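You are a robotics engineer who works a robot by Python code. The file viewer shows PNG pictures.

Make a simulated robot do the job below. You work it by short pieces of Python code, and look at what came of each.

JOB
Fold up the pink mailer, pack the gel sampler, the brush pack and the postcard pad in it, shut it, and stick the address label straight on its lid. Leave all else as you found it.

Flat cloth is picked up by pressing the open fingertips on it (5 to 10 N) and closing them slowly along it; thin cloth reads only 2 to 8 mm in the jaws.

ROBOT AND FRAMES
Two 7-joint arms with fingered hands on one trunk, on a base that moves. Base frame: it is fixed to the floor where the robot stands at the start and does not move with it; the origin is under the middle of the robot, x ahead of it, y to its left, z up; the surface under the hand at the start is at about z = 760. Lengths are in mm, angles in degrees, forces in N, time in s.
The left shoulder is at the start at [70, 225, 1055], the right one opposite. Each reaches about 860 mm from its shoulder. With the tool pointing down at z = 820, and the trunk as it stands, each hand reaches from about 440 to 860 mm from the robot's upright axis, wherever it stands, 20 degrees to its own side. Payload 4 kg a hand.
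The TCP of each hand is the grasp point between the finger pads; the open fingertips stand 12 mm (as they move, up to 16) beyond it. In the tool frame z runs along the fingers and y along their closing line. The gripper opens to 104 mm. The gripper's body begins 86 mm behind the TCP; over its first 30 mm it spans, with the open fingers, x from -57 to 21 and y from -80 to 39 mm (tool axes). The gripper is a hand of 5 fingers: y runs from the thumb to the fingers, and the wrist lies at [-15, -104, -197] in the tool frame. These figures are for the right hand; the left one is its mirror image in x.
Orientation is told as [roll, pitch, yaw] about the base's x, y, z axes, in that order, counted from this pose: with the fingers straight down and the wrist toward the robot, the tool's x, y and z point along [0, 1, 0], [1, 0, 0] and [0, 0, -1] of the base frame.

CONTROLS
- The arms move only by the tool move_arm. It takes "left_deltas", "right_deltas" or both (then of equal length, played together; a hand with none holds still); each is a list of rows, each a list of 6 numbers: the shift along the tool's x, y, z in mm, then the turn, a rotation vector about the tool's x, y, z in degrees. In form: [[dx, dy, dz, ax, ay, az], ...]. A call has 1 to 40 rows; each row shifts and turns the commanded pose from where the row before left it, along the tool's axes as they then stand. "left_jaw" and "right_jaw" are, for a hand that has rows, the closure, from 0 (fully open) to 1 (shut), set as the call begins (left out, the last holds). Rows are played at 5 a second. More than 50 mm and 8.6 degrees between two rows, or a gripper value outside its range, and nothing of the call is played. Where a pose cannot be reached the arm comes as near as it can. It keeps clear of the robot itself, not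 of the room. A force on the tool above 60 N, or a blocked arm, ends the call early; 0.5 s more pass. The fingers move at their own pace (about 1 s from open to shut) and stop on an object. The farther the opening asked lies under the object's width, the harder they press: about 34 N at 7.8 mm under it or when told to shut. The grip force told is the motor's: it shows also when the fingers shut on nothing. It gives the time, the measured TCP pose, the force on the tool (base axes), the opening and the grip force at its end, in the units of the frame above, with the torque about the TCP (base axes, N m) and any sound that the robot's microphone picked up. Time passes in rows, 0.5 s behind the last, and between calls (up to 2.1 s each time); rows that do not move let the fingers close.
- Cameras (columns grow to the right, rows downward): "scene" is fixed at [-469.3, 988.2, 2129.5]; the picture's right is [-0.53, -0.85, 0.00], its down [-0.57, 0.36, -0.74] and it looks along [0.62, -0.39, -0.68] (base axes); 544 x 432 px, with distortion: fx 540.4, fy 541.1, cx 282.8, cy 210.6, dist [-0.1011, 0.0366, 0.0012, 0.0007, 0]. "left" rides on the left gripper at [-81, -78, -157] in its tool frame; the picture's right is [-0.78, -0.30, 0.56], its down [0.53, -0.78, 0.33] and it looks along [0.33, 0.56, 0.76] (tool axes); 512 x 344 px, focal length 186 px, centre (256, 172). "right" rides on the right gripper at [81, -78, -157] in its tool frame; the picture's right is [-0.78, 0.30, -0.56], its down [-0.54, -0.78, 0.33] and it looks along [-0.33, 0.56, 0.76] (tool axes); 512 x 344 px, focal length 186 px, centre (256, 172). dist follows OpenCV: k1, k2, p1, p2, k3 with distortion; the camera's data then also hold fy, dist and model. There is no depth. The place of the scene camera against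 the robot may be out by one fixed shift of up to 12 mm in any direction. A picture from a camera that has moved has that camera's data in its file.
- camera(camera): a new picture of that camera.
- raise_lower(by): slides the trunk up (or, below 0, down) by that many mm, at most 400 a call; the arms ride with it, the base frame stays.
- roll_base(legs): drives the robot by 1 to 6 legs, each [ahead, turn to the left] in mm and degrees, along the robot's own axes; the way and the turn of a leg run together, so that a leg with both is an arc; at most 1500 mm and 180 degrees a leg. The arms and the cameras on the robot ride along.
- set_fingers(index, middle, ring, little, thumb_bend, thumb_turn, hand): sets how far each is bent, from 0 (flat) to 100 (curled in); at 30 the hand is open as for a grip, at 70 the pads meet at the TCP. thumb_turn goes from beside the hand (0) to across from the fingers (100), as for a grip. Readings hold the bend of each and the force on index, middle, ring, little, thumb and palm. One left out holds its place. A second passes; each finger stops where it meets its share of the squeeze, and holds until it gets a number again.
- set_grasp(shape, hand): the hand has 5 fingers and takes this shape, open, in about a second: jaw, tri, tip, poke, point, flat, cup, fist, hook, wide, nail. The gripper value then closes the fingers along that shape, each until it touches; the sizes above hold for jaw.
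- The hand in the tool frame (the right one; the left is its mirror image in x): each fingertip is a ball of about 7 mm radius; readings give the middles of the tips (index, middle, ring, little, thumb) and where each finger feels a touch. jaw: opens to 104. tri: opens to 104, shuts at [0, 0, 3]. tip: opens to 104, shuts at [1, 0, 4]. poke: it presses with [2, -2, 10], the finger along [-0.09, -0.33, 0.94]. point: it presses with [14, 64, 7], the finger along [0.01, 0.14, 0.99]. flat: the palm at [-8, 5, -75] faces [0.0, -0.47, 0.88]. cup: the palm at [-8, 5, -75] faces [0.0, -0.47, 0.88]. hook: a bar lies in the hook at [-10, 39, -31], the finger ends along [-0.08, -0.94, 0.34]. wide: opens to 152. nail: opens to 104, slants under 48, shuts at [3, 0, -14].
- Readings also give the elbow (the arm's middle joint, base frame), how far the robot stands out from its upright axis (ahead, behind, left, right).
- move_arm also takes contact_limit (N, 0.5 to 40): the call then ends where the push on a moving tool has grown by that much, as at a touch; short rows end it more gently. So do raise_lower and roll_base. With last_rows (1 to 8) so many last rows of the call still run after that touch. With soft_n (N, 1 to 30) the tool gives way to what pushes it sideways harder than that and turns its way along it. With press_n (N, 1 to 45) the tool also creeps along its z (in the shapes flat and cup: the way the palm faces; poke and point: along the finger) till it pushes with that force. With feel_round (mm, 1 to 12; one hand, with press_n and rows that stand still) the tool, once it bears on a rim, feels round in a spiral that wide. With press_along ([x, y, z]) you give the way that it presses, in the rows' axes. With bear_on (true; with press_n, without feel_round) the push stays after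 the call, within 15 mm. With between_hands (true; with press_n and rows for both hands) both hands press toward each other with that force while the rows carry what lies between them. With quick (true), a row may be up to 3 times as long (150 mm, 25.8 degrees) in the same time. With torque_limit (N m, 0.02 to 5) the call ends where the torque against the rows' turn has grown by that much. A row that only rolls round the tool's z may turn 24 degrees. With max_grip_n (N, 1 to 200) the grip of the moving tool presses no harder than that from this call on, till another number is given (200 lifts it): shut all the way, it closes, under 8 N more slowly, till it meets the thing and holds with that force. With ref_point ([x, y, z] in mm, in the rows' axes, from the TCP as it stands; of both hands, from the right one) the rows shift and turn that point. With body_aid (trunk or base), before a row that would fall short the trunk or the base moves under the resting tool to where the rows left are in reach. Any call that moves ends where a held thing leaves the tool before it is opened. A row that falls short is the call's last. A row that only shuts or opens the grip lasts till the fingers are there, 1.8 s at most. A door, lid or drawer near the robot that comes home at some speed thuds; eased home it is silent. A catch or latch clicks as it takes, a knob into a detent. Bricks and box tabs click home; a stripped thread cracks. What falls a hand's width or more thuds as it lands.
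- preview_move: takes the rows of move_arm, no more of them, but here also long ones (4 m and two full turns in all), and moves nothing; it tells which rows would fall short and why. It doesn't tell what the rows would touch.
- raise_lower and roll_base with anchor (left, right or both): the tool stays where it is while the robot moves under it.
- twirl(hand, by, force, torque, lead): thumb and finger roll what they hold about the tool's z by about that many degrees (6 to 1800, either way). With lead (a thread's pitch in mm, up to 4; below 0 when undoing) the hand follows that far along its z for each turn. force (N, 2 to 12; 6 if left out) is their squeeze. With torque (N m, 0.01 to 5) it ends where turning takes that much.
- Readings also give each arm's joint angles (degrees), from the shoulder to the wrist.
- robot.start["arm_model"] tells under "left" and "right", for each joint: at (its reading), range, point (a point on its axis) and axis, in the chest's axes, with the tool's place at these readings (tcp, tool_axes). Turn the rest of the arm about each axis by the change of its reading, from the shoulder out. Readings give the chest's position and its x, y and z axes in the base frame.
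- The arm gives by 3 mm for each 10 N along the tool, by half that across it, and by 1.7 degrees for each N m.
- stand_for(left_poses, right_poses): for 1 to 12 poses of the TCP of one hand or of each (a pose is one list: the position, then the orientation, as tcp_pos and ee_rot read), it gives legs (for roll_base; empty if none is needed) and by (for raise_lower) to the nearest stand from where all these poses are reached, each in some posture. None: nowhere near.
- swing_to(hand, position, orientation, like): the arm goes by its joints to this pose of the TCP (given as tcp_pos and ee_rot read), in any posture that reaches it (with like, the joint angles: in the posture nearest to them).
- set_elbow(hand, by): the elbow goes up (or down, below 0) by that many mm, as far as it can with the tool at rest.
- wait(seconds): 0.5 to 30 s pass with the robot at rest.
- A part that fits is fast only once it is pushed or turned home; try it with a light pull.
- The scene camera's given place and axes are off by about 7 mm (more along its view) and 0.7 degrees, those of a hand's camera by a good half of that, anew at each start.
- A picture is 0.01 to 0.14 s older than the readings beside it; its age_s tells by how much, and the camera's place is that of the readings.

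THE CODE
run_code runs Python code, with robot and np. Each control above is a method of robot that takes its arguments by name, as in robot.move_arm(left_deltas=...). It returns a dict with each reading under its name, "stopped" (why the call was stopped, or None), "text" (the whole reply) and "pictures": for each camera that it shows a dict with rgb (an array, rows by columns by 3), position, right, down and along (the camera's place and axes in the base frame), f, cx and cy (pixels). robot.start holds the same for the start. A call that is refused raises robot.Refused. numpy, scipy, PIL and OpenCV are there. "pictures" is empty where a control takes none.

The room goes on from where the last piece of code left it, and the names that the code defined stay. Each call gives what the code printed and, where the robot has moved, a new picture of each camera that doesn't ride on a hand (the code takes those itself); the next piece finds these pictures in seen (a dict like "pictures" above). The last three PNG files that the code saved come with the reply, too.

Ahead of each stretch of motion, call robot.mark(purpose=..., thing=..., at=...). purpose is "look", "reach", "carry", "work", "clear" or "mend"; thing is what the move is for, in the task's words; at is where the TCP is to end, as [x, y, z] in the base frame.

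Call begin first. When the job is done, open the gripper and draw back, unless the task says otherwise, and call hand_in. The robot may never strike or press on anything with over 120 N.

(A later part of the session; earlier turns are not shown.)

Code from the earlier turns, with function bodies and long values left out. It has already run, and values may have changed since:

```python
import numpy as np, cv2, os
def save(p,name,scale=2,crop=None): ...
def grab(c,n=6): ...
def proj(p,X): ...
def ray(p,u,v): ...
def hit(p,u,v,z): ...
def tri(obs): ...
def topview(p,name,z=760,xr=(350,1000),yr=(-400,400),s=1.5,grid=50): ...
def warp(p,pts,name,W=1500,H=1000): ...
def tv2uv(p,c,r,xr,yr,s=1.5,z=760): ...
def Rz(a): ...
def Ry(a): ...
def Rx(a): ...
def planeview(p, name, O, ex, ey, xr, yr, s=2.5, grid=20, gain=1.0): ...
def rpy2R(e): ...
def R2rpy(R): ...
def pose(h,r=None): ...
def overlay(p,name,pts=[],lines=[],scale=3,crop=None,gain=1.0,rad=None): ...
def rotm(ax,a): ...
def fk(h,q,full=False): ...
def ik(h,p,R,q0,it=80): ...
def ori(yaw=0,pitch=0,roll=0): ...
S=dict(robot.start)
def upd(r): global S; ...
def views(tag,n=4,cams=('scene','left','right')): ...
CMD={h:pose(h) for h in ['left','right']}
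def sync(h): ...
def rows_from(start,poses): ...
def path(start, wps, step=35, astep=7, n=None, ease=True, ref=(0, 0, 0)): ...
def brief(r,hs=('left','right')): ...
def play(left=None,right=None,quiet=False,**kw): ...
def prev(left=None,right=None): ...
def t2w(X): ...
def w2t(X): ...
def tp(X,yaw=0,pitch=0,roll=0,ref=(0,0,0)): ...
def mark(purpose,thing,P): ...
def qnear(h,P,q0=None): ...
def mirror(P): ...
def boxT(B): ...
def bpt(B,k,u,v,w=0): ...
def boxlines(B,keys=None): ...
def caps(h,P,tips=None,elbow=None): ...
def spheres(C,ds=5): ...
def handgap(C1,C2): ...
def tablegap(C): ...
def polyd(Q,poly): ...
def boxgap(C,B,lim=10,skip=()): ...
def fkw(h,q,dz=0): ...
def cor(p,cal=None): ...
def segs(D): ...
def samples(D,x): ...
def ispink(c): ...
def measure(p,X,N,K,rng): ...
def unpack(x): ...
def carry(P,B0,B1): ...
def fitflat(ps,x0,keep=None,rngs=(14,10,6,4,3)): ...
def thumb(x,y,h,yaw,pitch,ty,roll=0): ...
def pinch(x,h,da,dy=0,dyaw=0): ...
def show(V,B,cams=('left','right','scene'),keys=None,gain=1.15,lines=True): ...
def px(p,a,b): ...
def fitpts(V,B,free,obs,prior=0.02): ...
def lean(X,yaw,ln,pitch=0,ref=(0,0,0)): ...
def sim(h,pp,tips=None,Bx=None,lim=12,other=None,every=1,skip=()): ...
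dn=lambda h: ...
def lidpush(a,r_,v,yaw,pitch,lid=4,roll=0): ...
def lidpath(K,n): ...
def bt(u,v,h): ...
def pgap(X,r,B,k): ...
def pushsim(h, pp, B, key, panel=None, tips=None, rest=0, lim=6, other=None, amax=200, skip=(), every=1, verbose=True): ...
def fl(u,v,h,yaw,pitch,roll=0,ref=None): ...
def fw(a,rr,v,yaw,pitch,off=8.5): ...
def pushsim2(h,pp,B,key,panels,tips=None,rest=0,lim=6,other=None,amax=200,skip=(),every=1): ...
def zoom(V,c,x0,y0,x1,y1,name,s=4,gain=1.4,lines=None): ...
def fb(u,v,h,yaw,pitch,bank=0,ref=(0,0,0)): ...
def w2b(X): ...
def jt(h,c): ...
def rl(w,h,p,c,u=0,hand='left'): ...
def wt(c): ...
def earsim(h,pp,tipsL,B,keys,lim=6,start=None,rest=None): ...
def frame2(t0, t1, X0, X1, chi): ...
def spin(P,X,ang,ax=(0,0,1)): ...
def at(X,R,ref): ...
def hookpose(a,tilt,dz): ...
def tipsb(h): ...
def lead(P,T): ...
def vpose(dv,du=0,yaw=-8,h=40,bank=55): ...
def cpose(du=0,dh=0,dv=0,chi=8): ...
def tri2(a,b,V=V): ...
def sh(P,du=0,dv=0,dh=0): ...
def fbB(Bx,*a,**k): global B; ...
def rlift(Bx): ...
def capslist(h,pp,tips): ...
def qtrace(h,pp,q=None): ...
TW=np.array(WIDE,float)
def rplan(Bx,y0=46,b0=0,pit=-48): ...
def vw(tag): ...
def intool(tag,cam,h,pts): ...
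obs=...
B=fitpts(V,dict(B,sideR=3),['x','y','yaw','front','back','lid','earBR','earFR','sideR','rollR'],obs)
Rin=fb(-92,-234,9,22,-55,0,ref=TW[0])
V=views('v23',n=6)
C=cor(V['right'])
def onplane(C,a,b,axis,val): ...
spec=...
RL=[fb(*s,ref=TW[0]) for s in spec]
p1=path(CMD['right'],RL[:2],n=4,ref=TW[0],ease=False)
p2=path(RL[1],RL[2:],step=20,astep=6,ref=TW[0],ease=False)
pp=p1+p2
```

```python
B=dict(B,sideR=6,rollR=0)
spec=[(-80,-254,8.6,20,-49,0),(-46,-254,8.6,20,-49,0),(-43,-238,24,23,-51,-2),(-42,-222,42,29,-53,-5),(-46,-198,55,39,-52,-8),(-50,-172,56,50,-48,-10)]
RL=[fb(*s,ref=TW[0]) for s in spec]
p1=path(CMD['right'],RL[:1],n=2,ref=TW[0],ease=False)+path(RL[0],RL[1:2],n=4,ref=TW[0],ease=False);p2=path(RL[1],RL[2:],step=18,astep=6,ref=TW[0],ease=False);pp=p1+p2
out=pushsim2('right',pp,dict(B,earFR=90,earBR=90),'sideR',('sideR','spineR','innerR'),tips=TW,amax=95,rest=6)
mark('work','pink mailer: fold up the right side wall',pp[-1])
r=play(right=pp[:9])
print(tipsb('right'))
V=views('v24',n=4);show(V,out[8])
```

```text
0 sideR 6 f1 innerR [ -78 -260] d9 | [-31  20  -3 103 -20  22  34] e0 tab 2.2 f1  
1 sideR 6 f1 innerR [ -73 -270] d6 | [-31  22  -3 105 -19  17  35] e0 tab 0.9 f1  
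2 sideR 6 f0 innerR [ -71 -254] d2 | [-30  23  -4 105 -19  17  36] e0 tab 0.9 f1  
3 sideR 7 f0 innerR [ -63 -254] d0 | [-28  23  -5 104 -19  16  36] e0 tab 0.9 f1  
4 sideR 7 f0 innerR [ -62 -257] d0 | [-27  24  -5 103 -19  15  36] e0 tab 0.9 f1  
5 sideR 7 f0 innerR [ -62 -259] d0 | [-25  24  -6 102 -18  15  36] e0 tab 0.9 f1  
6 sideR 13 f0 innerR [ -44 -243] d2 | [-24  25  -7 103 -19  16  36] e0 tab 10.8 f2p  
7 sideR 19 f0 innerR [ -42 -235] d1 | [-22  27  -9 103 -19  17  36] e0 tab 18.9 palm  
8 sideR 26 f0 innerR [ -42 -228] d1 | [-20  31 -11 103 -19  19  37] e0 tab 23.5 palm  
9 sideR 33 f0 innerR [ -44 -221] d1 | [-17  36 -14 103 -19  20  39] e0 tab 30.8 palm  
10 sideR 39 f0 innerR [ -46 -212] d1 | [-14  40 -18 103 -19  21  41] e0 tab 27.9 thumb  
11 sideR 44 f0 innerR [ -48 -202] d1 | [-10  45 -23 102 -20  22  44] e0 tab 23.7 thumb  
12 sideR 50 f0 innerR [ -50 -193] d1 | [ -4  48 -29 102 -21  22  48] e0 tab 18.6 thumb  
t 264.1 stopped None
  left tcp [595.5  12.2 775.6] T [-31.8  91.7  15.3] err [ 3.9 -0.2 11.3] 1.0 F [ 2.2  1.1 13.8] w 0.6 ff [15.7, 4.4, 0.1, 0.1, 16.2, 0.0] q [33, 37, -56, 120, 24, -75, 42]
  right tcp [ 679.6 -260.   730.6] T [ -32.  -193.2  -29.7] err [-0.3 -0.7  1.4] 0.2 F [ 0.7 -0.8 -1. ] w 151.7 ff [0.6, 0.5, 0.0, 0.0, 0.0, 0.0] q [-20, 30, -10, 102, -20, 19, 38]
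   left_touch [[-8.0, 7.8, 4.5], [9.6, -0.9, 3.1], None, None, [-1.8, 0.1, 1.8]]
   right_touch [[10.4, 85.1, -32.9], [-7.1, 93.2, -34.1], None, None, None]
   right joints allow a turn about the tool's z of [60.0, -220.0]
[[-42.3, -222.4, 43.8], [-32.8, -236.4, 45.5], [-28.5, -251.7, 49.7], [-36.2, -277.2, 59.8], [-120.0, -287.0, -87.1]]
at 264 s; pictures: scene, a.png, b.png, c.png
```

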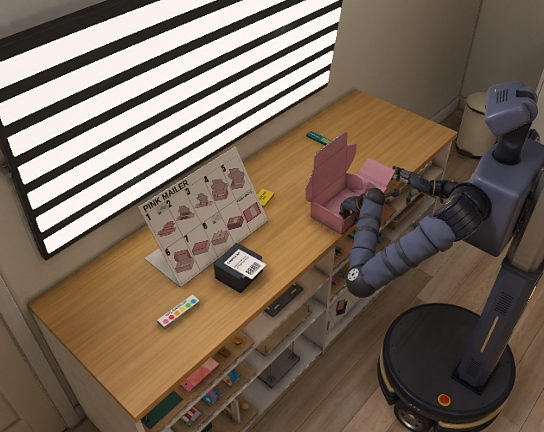

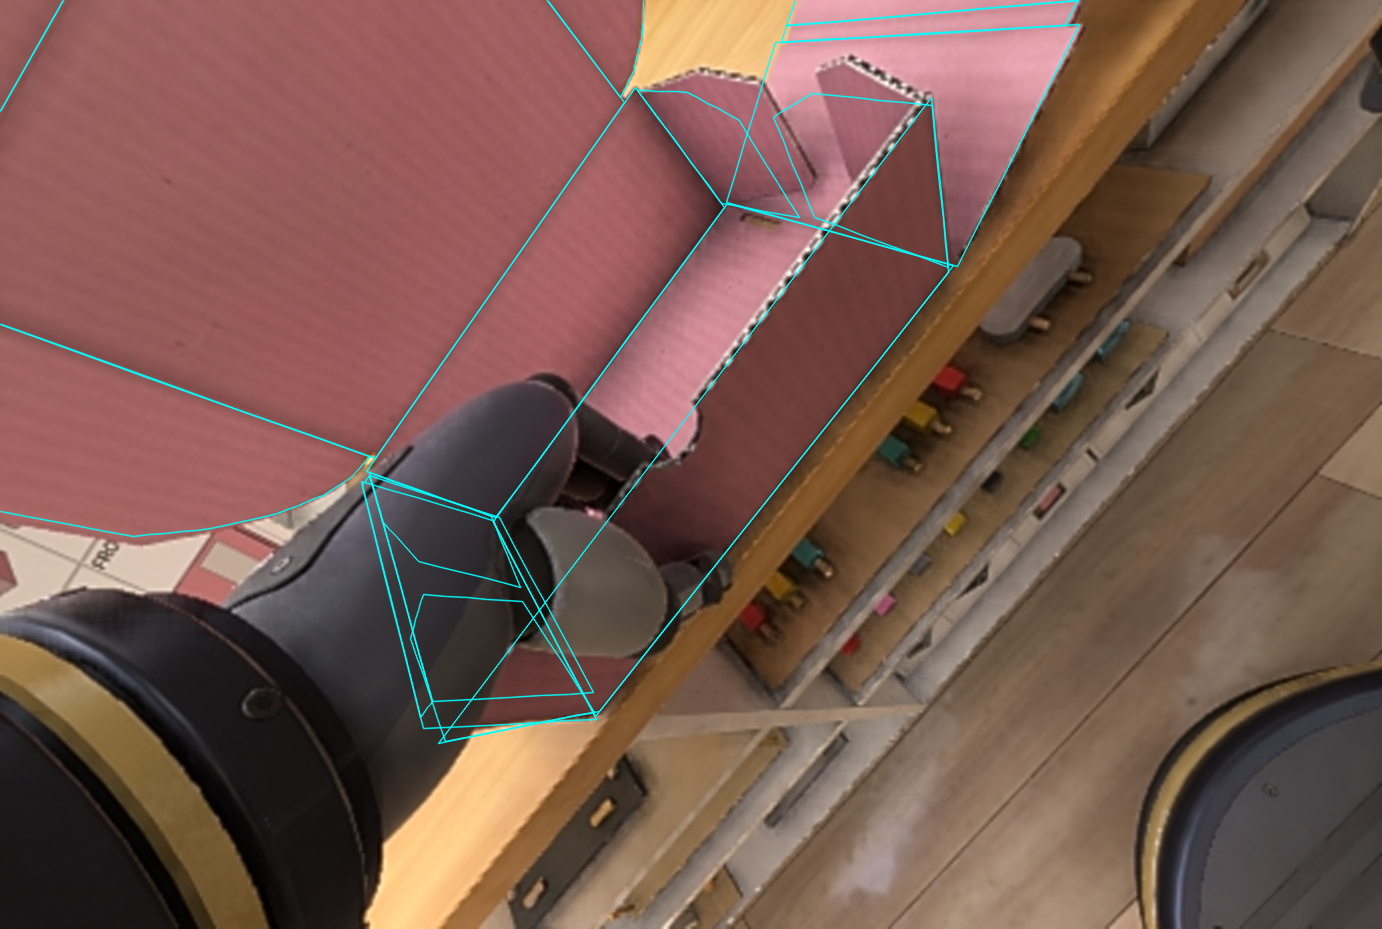

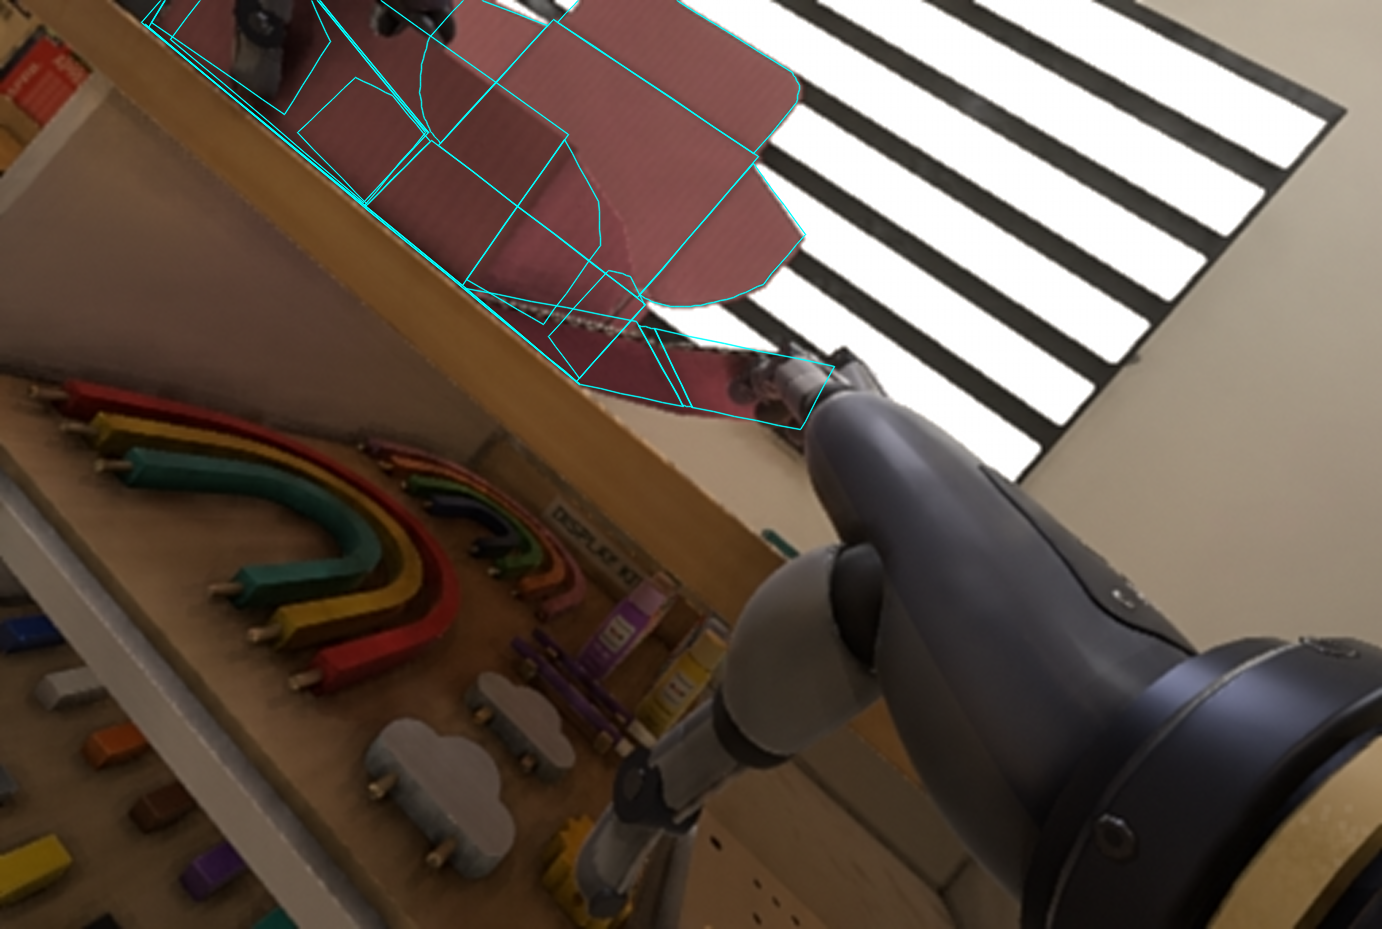

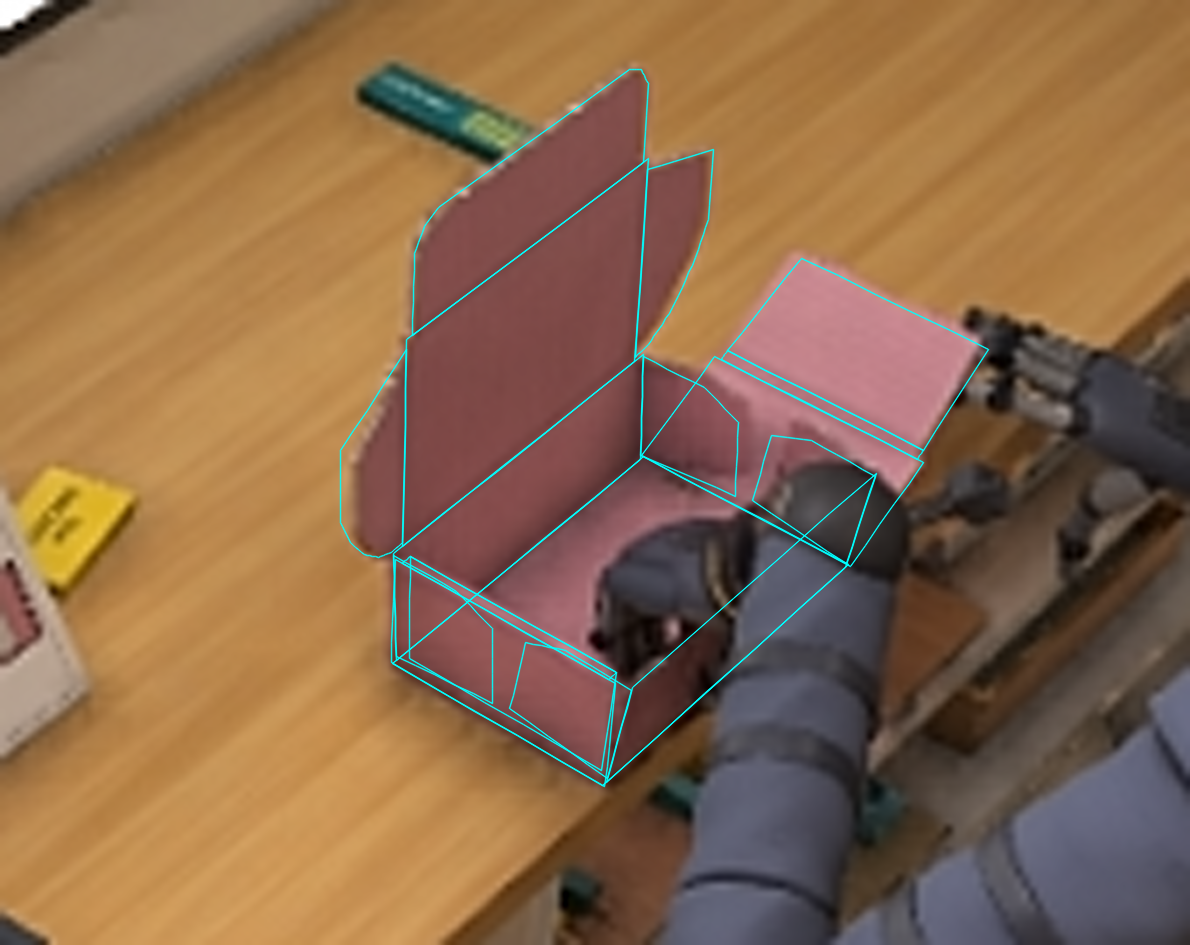

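```python
spec=[(-44,-203,60,37,-52,-8),(-45,-180,82,48,-48,-10),(-42,-160,102,58,-38,-8),(-32,-142,112,72,-26,-4),(-18,-124,114,88,-16,0)]
RL=[fb(*s,ref=TW[0]) for s in spec]
pp=path(CMD['right'],RL,step=22,astep=6.5,ref=TW[0]);print(len(pp))
CLt=caps('left',pose('left'),None,S['left_elbow'])
out=pushsim2('right',pp,dict(B,sideR=25,earFR=90,earBR=90),'sideR',('sideR','spineR','innerR'),tips=TW,other=CLt,amax=95)
prev(right=pp)
```

```text
14
0 sideR 29 f0 innerR [ -43 -226] d0 | [-19  33 -12 103 -20  19  39] e0 tab 27.8 palm  hands 214.5 f0 f0p
1 sideR 36 f0 innerR [ -44 -221] d0 | [-17  37 -15 104 -21  19  41] e0 tab 31 thumb  hands 204.7 f0 f0p
2 sideR 45 f0 innerR [ -45 -218] d0 | [-13  43 -19 105 -21  18  45] e0 tab 25.5 thumb  hands 191.4 f0 palm
3 sideR 54 f0 innerR [ -45 -217] d1 | [ -7  50 -25 106 -21  18  49] e0 tab 19.2 thumb  hands 179.2 f0 palm
4 sideR 61 f0 innerR [ -44 -219] d1 | [  1  56 -33 108 -21  16  55] e0 tab 16.5 thumb  hands 169.4 f0 palm
5 sideR 67 f0 innerR [ -43 -222] d1 | [ 13  63 -45 110 -23  14  64] e0 tab 14.4 thumb  hands 161.2 f0 palm
6 sideR 72 f0 innerR [ -41 -224] d2 | [ 28  67 -60 110 -27  14  74] e0 tab 11.3 thumb  hands 154.5 f0 palm
7 sideR 75 f0 innerR [ -38 -226] d1 | [ 43  67 -73 109 -33  17  84] e0 tab 15 thumb  hands 149.3 f0 palm
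8 sideR 78 f0 innerR [ -35 -227] d1 | [ 55  66 -82 107 -39  22  94] e0 tab 24.5 thumb  hands 144.8 f0 palm
9 sideR 81 f0 innerR [ -31 -227] d1 | [ 62  64 -86 104 -44  28 101] e0 tab 34.7 thumb  hands 140.2 f0 palm
10 sideR 84 f0 innerR [ -28 -227] d2 | [ 65  61 -87 100 -47  35 104] e0 tab 43.4 thumb  hands 135.6 f0 palm
11 sideR 86 f0 innerR [ -23 -226] d0 | [ 68  57 -87  95 -49  42 106] e0 tab 51.8 thumb  hands 131.4 f0 palm
12 sideR 88 f0 innerR [ -20 -226] d0 | [ 70  54 -87  91 -50  48 106] e0 tab 58.2 thumb  hands 128.2 f0 palm
13 sideR 90 f1 innerR [  -1 -224] d2 | [ 71  52 -86  89 -50  51 107] e0 tab 61.2 thumb  hands 126.7 f0 palm
preview 14 rows: every row is in reach
right fingertips at the last pose, as now bent (base frame): [[691.0, -123.0, 875.0], [708.0, -117.0, 874.0], [723.0, -114.0, 879.0], [744.0, -119.0, 897.0], [739.0, -274.0, 831.0]]
at 264 s; pictures: scene
```

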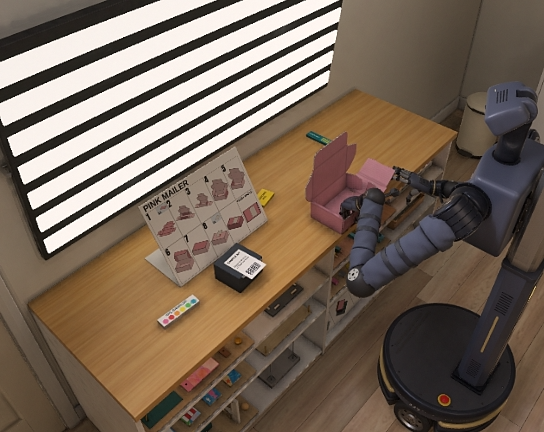

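```python
r=play(right=pp)
print(tipsb('right'))
V=views('v25',n=4);show(V,dict(out[-1],sideR=86,rollR=12))
```

```text
t 267.2 stopped None
  left tcp [595.3  12.1 775.4] T [-32.   91.7  15.1] err [ 3.7 -0.2 11.1] 1.0 F [ 1.8  1.1 14.4] w 0.6 ff [15.5, 4.5, 0.0, 0.1, 16.5, 0.0] q [33, 37, -56, 120, 24, -75, 42]
  right tcp [ 716.  -193.4  840.1] T [  22.5 -140.3   79.8] err [-0.8  0.5  2.3] 0.1 F [-0.  -0.8 -0.5] w 151.5 ff [0.0, 0.0, 0.0, 0.1, 0.0, 0.0] q [73, 52, -88, 89, -49, 51, 106]
   left_touch [[-6.9, 7.6, 4.1], [10.2, -1.3, 2.9], None, None, [-0.3, 0.2, 1.9]]
   right joints allow a turn about the tool's z of [30.0, -310.0]
[[-18.3, -124.7, 116.8], [-1.3, -123.3, 115.5], [14.5, -125.1, 120.0], [33.3, -136.1, 138.4], [-17.5, -282.8, 70.6]]
at 267 s; pictures: scene, a.png, b.png, c.png
```

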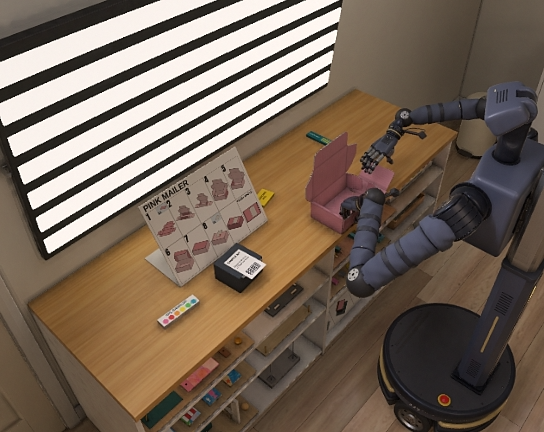

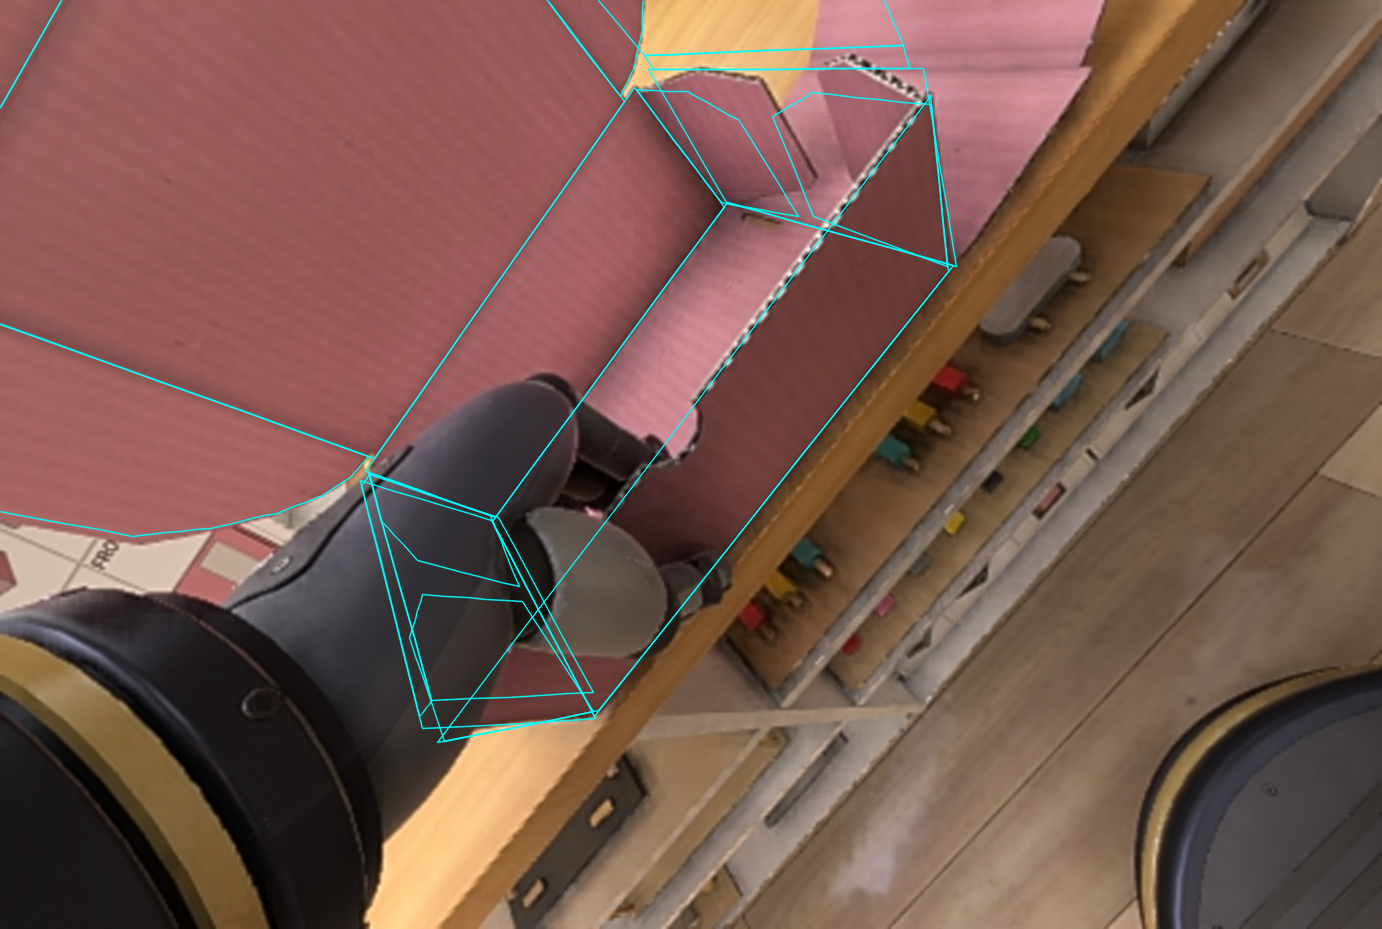

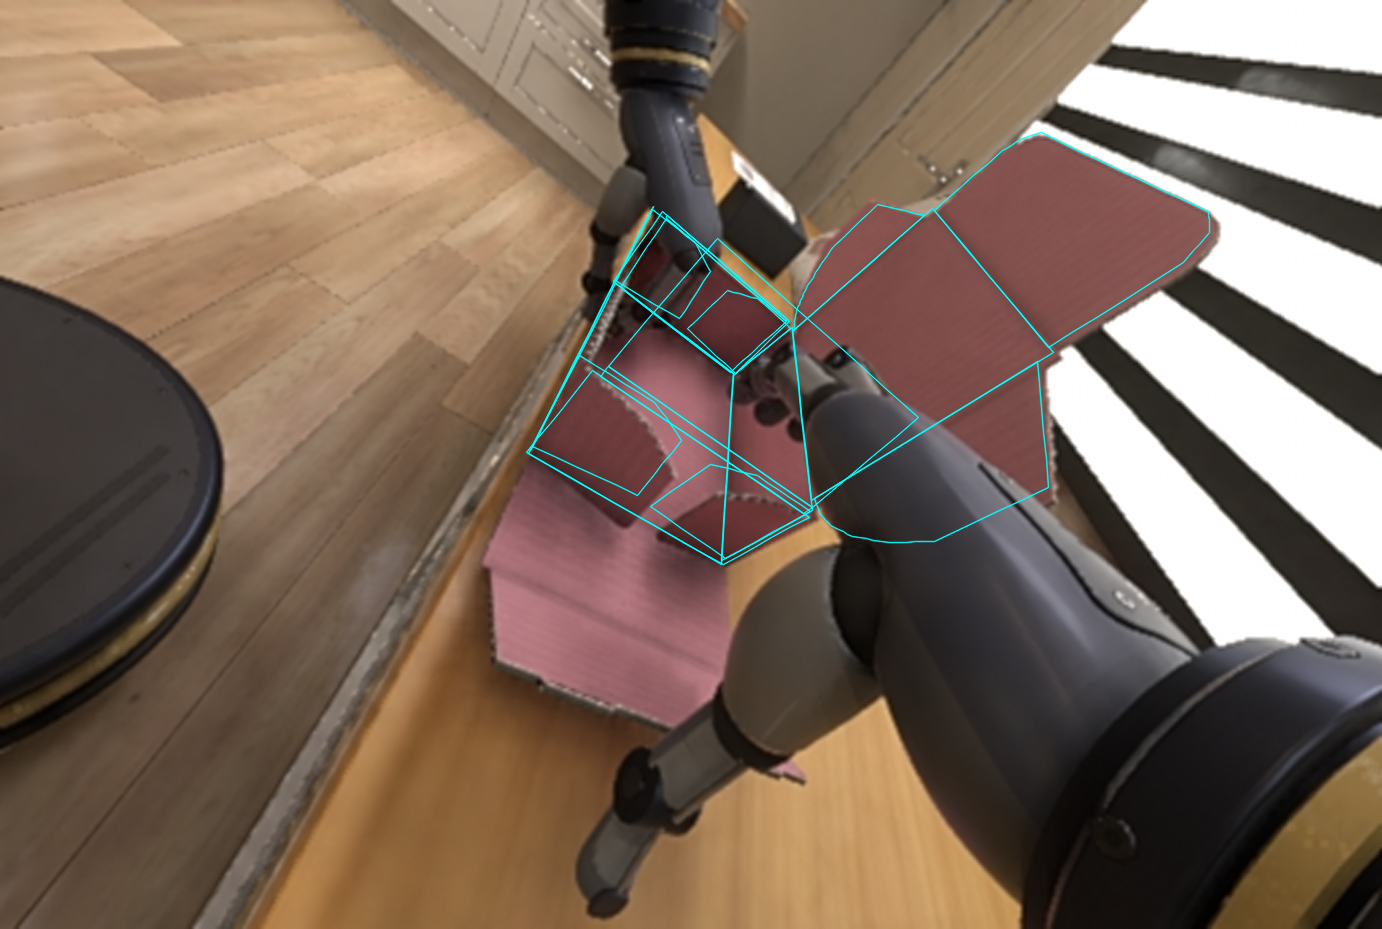

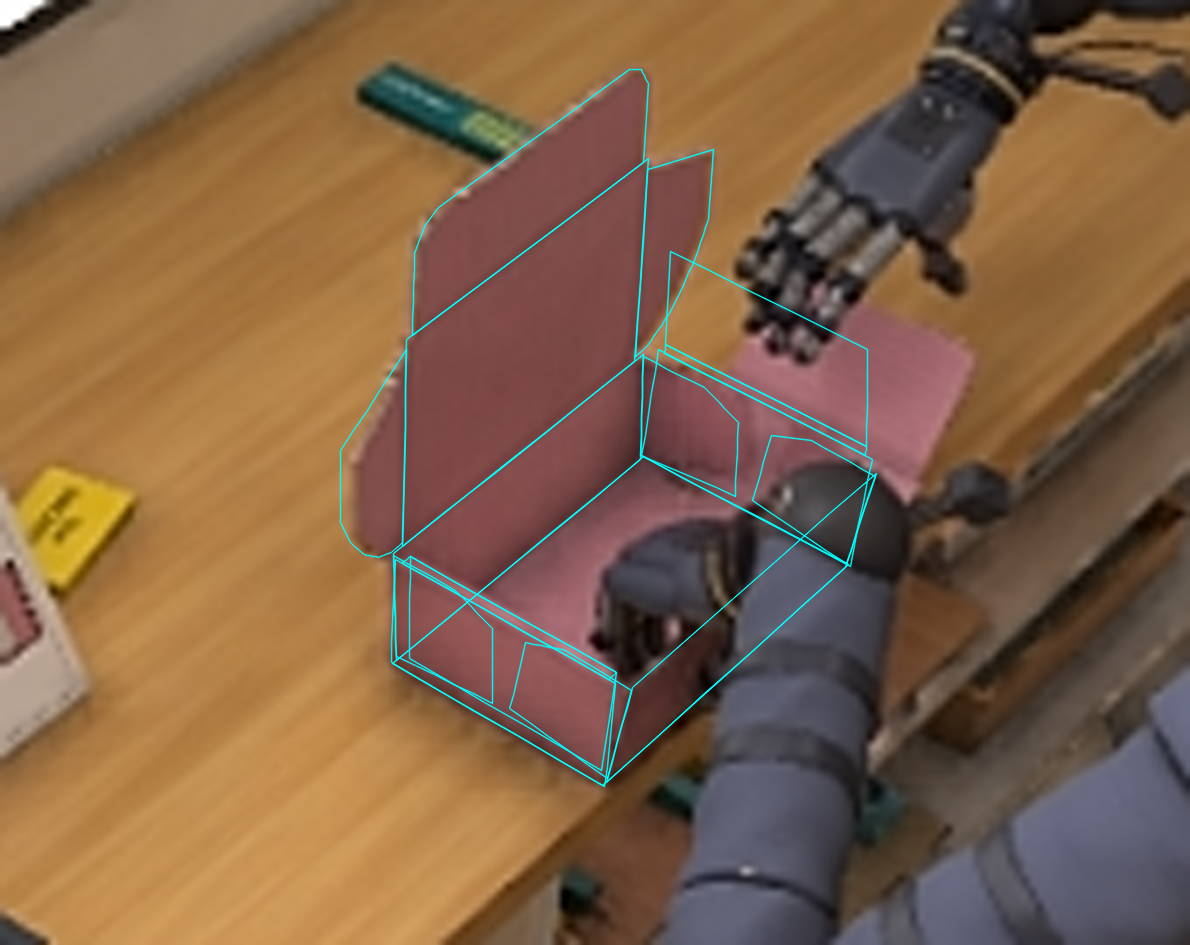

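```python
obs=[('right','sideR',-70.3,-186,484,567),('right','innerR',-63,-263.5,494,660),('right','innerR',63,-263.5,803,781),('right','base',-70.3,-112.7,527,455),('right','base',70.3,-112.7,722,565),('left','sideR',-70.3,-186,1091,68),('left','base',-70.3,-112.7,955,262),('left','front',-142.4,-109.8,930,97),('left','back',141.4,-109.8,640,90),('scene','innerR',-63,-263.5,975,357),('right','back',141.4,-109.8,815,514),('right','earFR',-73,-174,630,527),('right','earBR',73,-174,657,540)]
B=fitpts(V,dict(B,sideR=9,rollR=25),['x','y','yaw','sideR','rollR','front','back','earFR','earBR'],obs)
show(V,B,cams=('left','right'))
print([np.round(w2b(bpt(B,k,-66,v)),1) for k,v in (('sideR',-186),('innerR',-192.5),('innerR',-205),('innerR',-263.5))])
Rin=fb(-84,-205,9,22,-49,0,ref=TW[0])
W=[fb(-45,-170,122,70,-24,0,ref=TW[0]),fb(-92,-200,95,44,-38,-3,ref=TW[0]),fb(-100,-207,35,26,-47,0,ref=TW[0]),Rin]
pp=path(CMD['right'],W,step=32,astep=7.5,ref=TW[0]);print(len(pp))
sim('right',pp,TW,B,lim=15)
prev(right=pp)
```

```text
{'x': 38.4, 'y': 57.8, 'yaw': 0.5, 'sideR': 7.8, 'rollR': 34.1, 'front': 82.2, 'back': 84.3, 'earFR': 69.3, 'earBR': 70.4} res [-0.4, -3.5, -0.0, 0.3, -0.9, -1.3, 0.4, 0.3, 1.0, 0.5, -1.8, -0.0, -0.3, -0.5, 0.1, -2.5, -3.2, -1.5, 0.7, 0.0, 0.2, -0.1, -1.4, -0.9, -1.5, 0.1]
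[array([ -66. , -185.3,   11. ]), array([ -66. , -191.2,   13.7]), array([ -66. , -200.5,   22. ]), array([ -66. , -244.1,   61.1])]
13
0 [  17 -148   78] [ 71  55 -87  92 -49  48 107] e0 tab 60.5 thumb  
1 [   4 -161   79] [ 68  60 -86  97 -48  43 107] e0 tab 57.7 thumb  
2 [ -12 -174   77] [ 64  66 -84 103 -46  36 107] e0 tab 52.2 thumb  
3 [ -27 -183   74] [ 58  71 -82 109 -43  28 104] e0 tab 48.4 thumb  
4 [ -43 -188   67] [ 50  76 -79 114 -37  19  96] e0 tab 51.7 thumb  
5 [ -60 -191   58] [ 32  78 -66 119 -21  11  77] e0 tab 63.2 thumb  
6 [ -75 -191   47] [  0  75 -38 122  -5   6  56] e0 tab 78.5 thumb  
7 [ -85 -190   34] [-19  66 -21 123  -4   4  47] e0 tab 88.4 f1  
8 [ -91 -187   16] [-27  55 -15 122  -7   4  42] e0 tab 74 f1  
9 [ -96 -183   -8] [-31  43 -12 119 -11   6  37] e0 tab 52.9 f1 innerR/f2:11.4 
10 [ -98 -177  -34] [-32  31 -10 114 -14  10  33] e0 tab 31.2 f1  
11 [ -89 -173  -53] [-31  24  -9 109 -15  13  30] e0 tab 11.8 f1  
12 [ -82 -171  -63] [-29  22  -9 106 -15  14  28] e0 tab 1.3 f1 spineR/f0:14.5 innerR/f0:13.5 
preview 13 rows: every row is in reach
right fingertips at the last pose, as now bent (base frame): [[654.0, -221.0, 771.0], [667.0, -233.0, 770.0], [674.0, -247.0, 773.0], [672.0, -274.0, 783.0], [575.0, -295.0, 646.0]]
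at 267 s; pictures: scene, a.png, b.png
```

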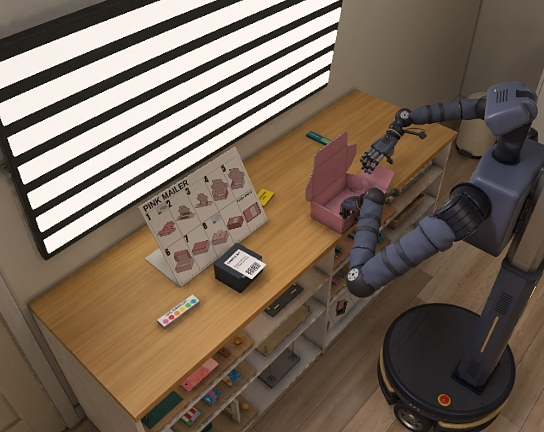

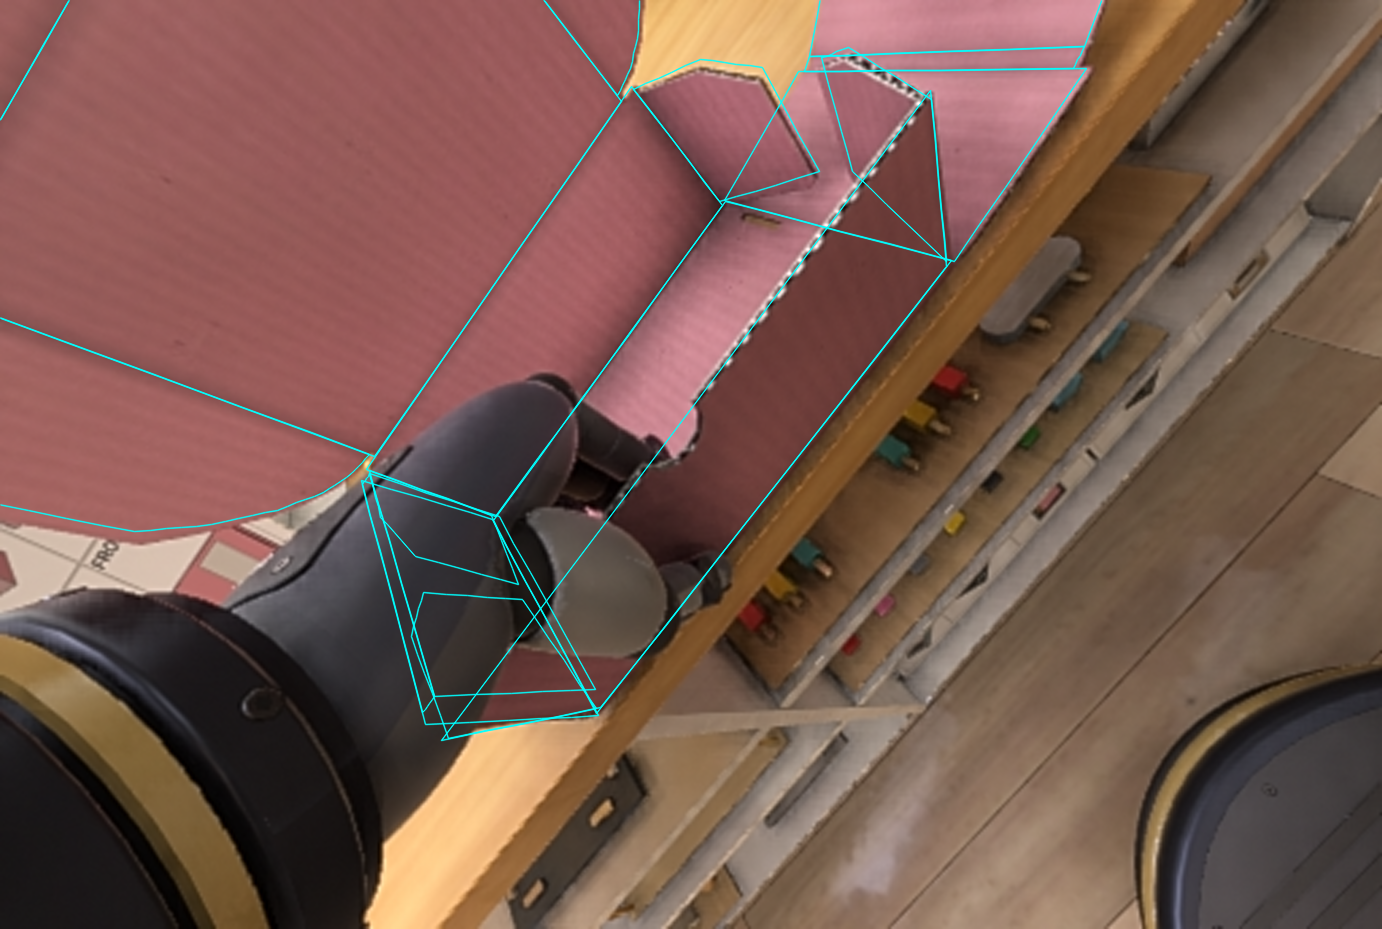

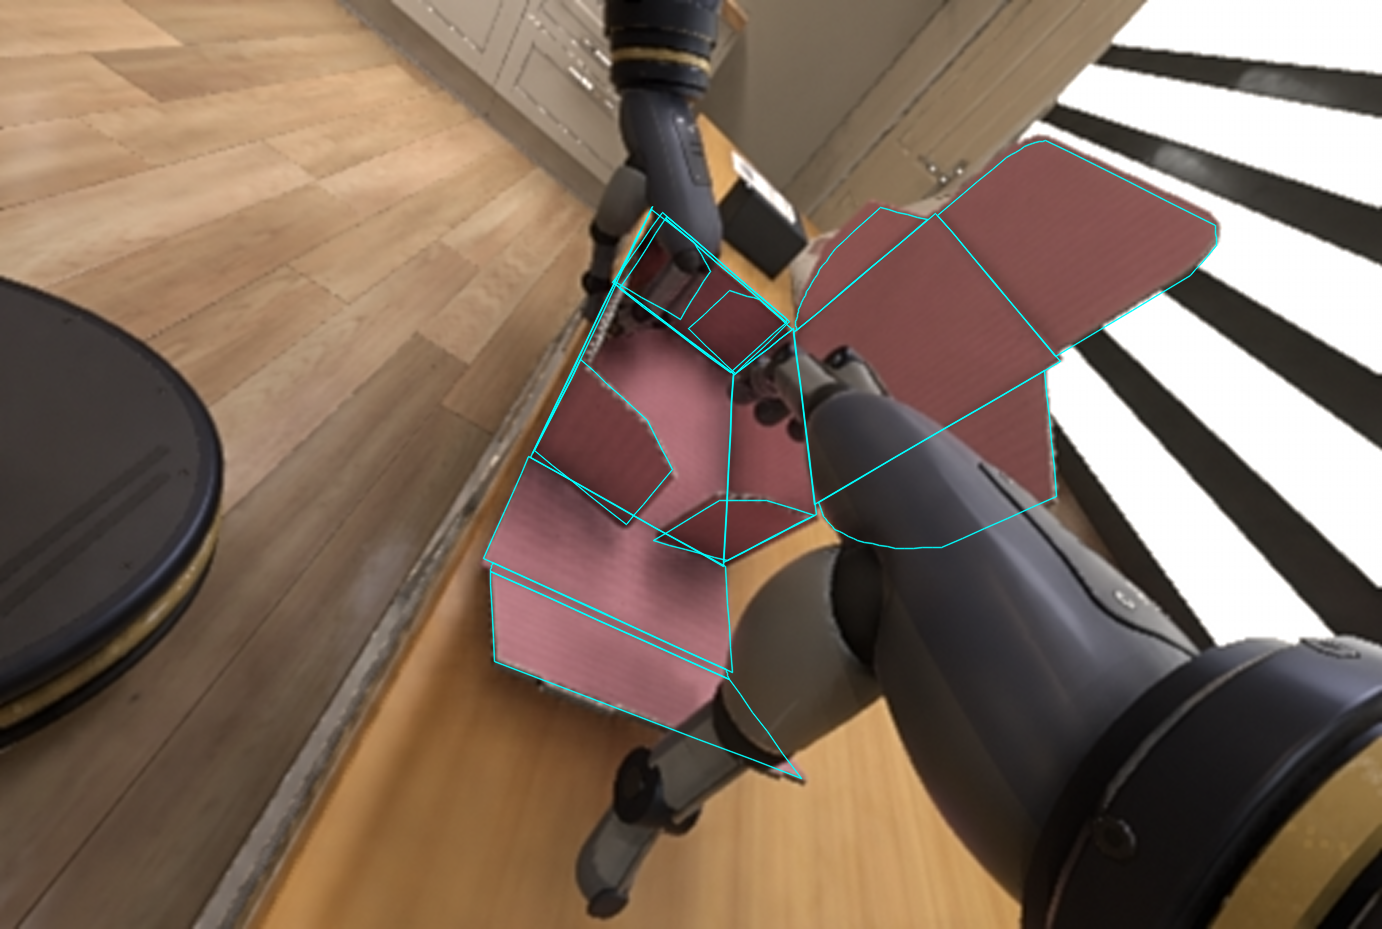

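```python
Rin=fb(-86,-204,9.3,22,-49,0,ref=TW[0])
W=[fb(-45,-170,122,70,-24,0,ref=TW[0]),fb(-94,-200,95,44,-38,-3,ref=TW[0]),fb(-102,-206,35,26,-47,0,ref=TW[0]),Rin]
pp=path(CMD['right'],W,step=32,astep=7.5,ref=TW[0])
mark('mend','pink mailer: right side panel, get under the outer panel',Rin)
r=play(right=pp);print(tipsb('right'))
V=views('v26',n=6);show(V,B,cams=('right',))
zoom(V,'right',540,240,940,560,'b.png',s=3,gain=2)
```

```text
t 270.6 stopped None
  left tcp [595.1  11.5 775.7] T [-32.4  91.2  15.4] err [ 3.3 -0.7 11.4] 1.0 F [ 1.9  2.2 12.4] w 0.1 ff [15.4, 4.4, 0.0, 0.0, 16.2, 0.1] q [33, 37, -56, 120, 24, -75, 42]
  right tcp [ 624.2 -253.   699.7] T [ -82.8 -170.1  -60.6] err [ 0.7 -0.6  1.9] 0.1 F [-0.4  1.4  0.2] w 151.5 ff [0.0, 0.0, 0.1, 0.0, 0.0, 0.0] q [-29, 23, -11, 107, -7, 14, 21]
   left_touch [[-7.6, 7.4, 4.7], [9.8, 0.0, 3.0], None, None, [0.0, -0.1, 1.8]]
   right joints allow a turn about the tool's z of [40.0, -260.0]
[[-86.1, -205.4, 10.8], [-77.5, -220.3, 10.9], [-74.9, -236.3, 14.0], [-85.0, -261.0, 23.8], [-183.5, -251.6, -113.7]]
at 271 s; pictures: scene, a.png, b.png
```

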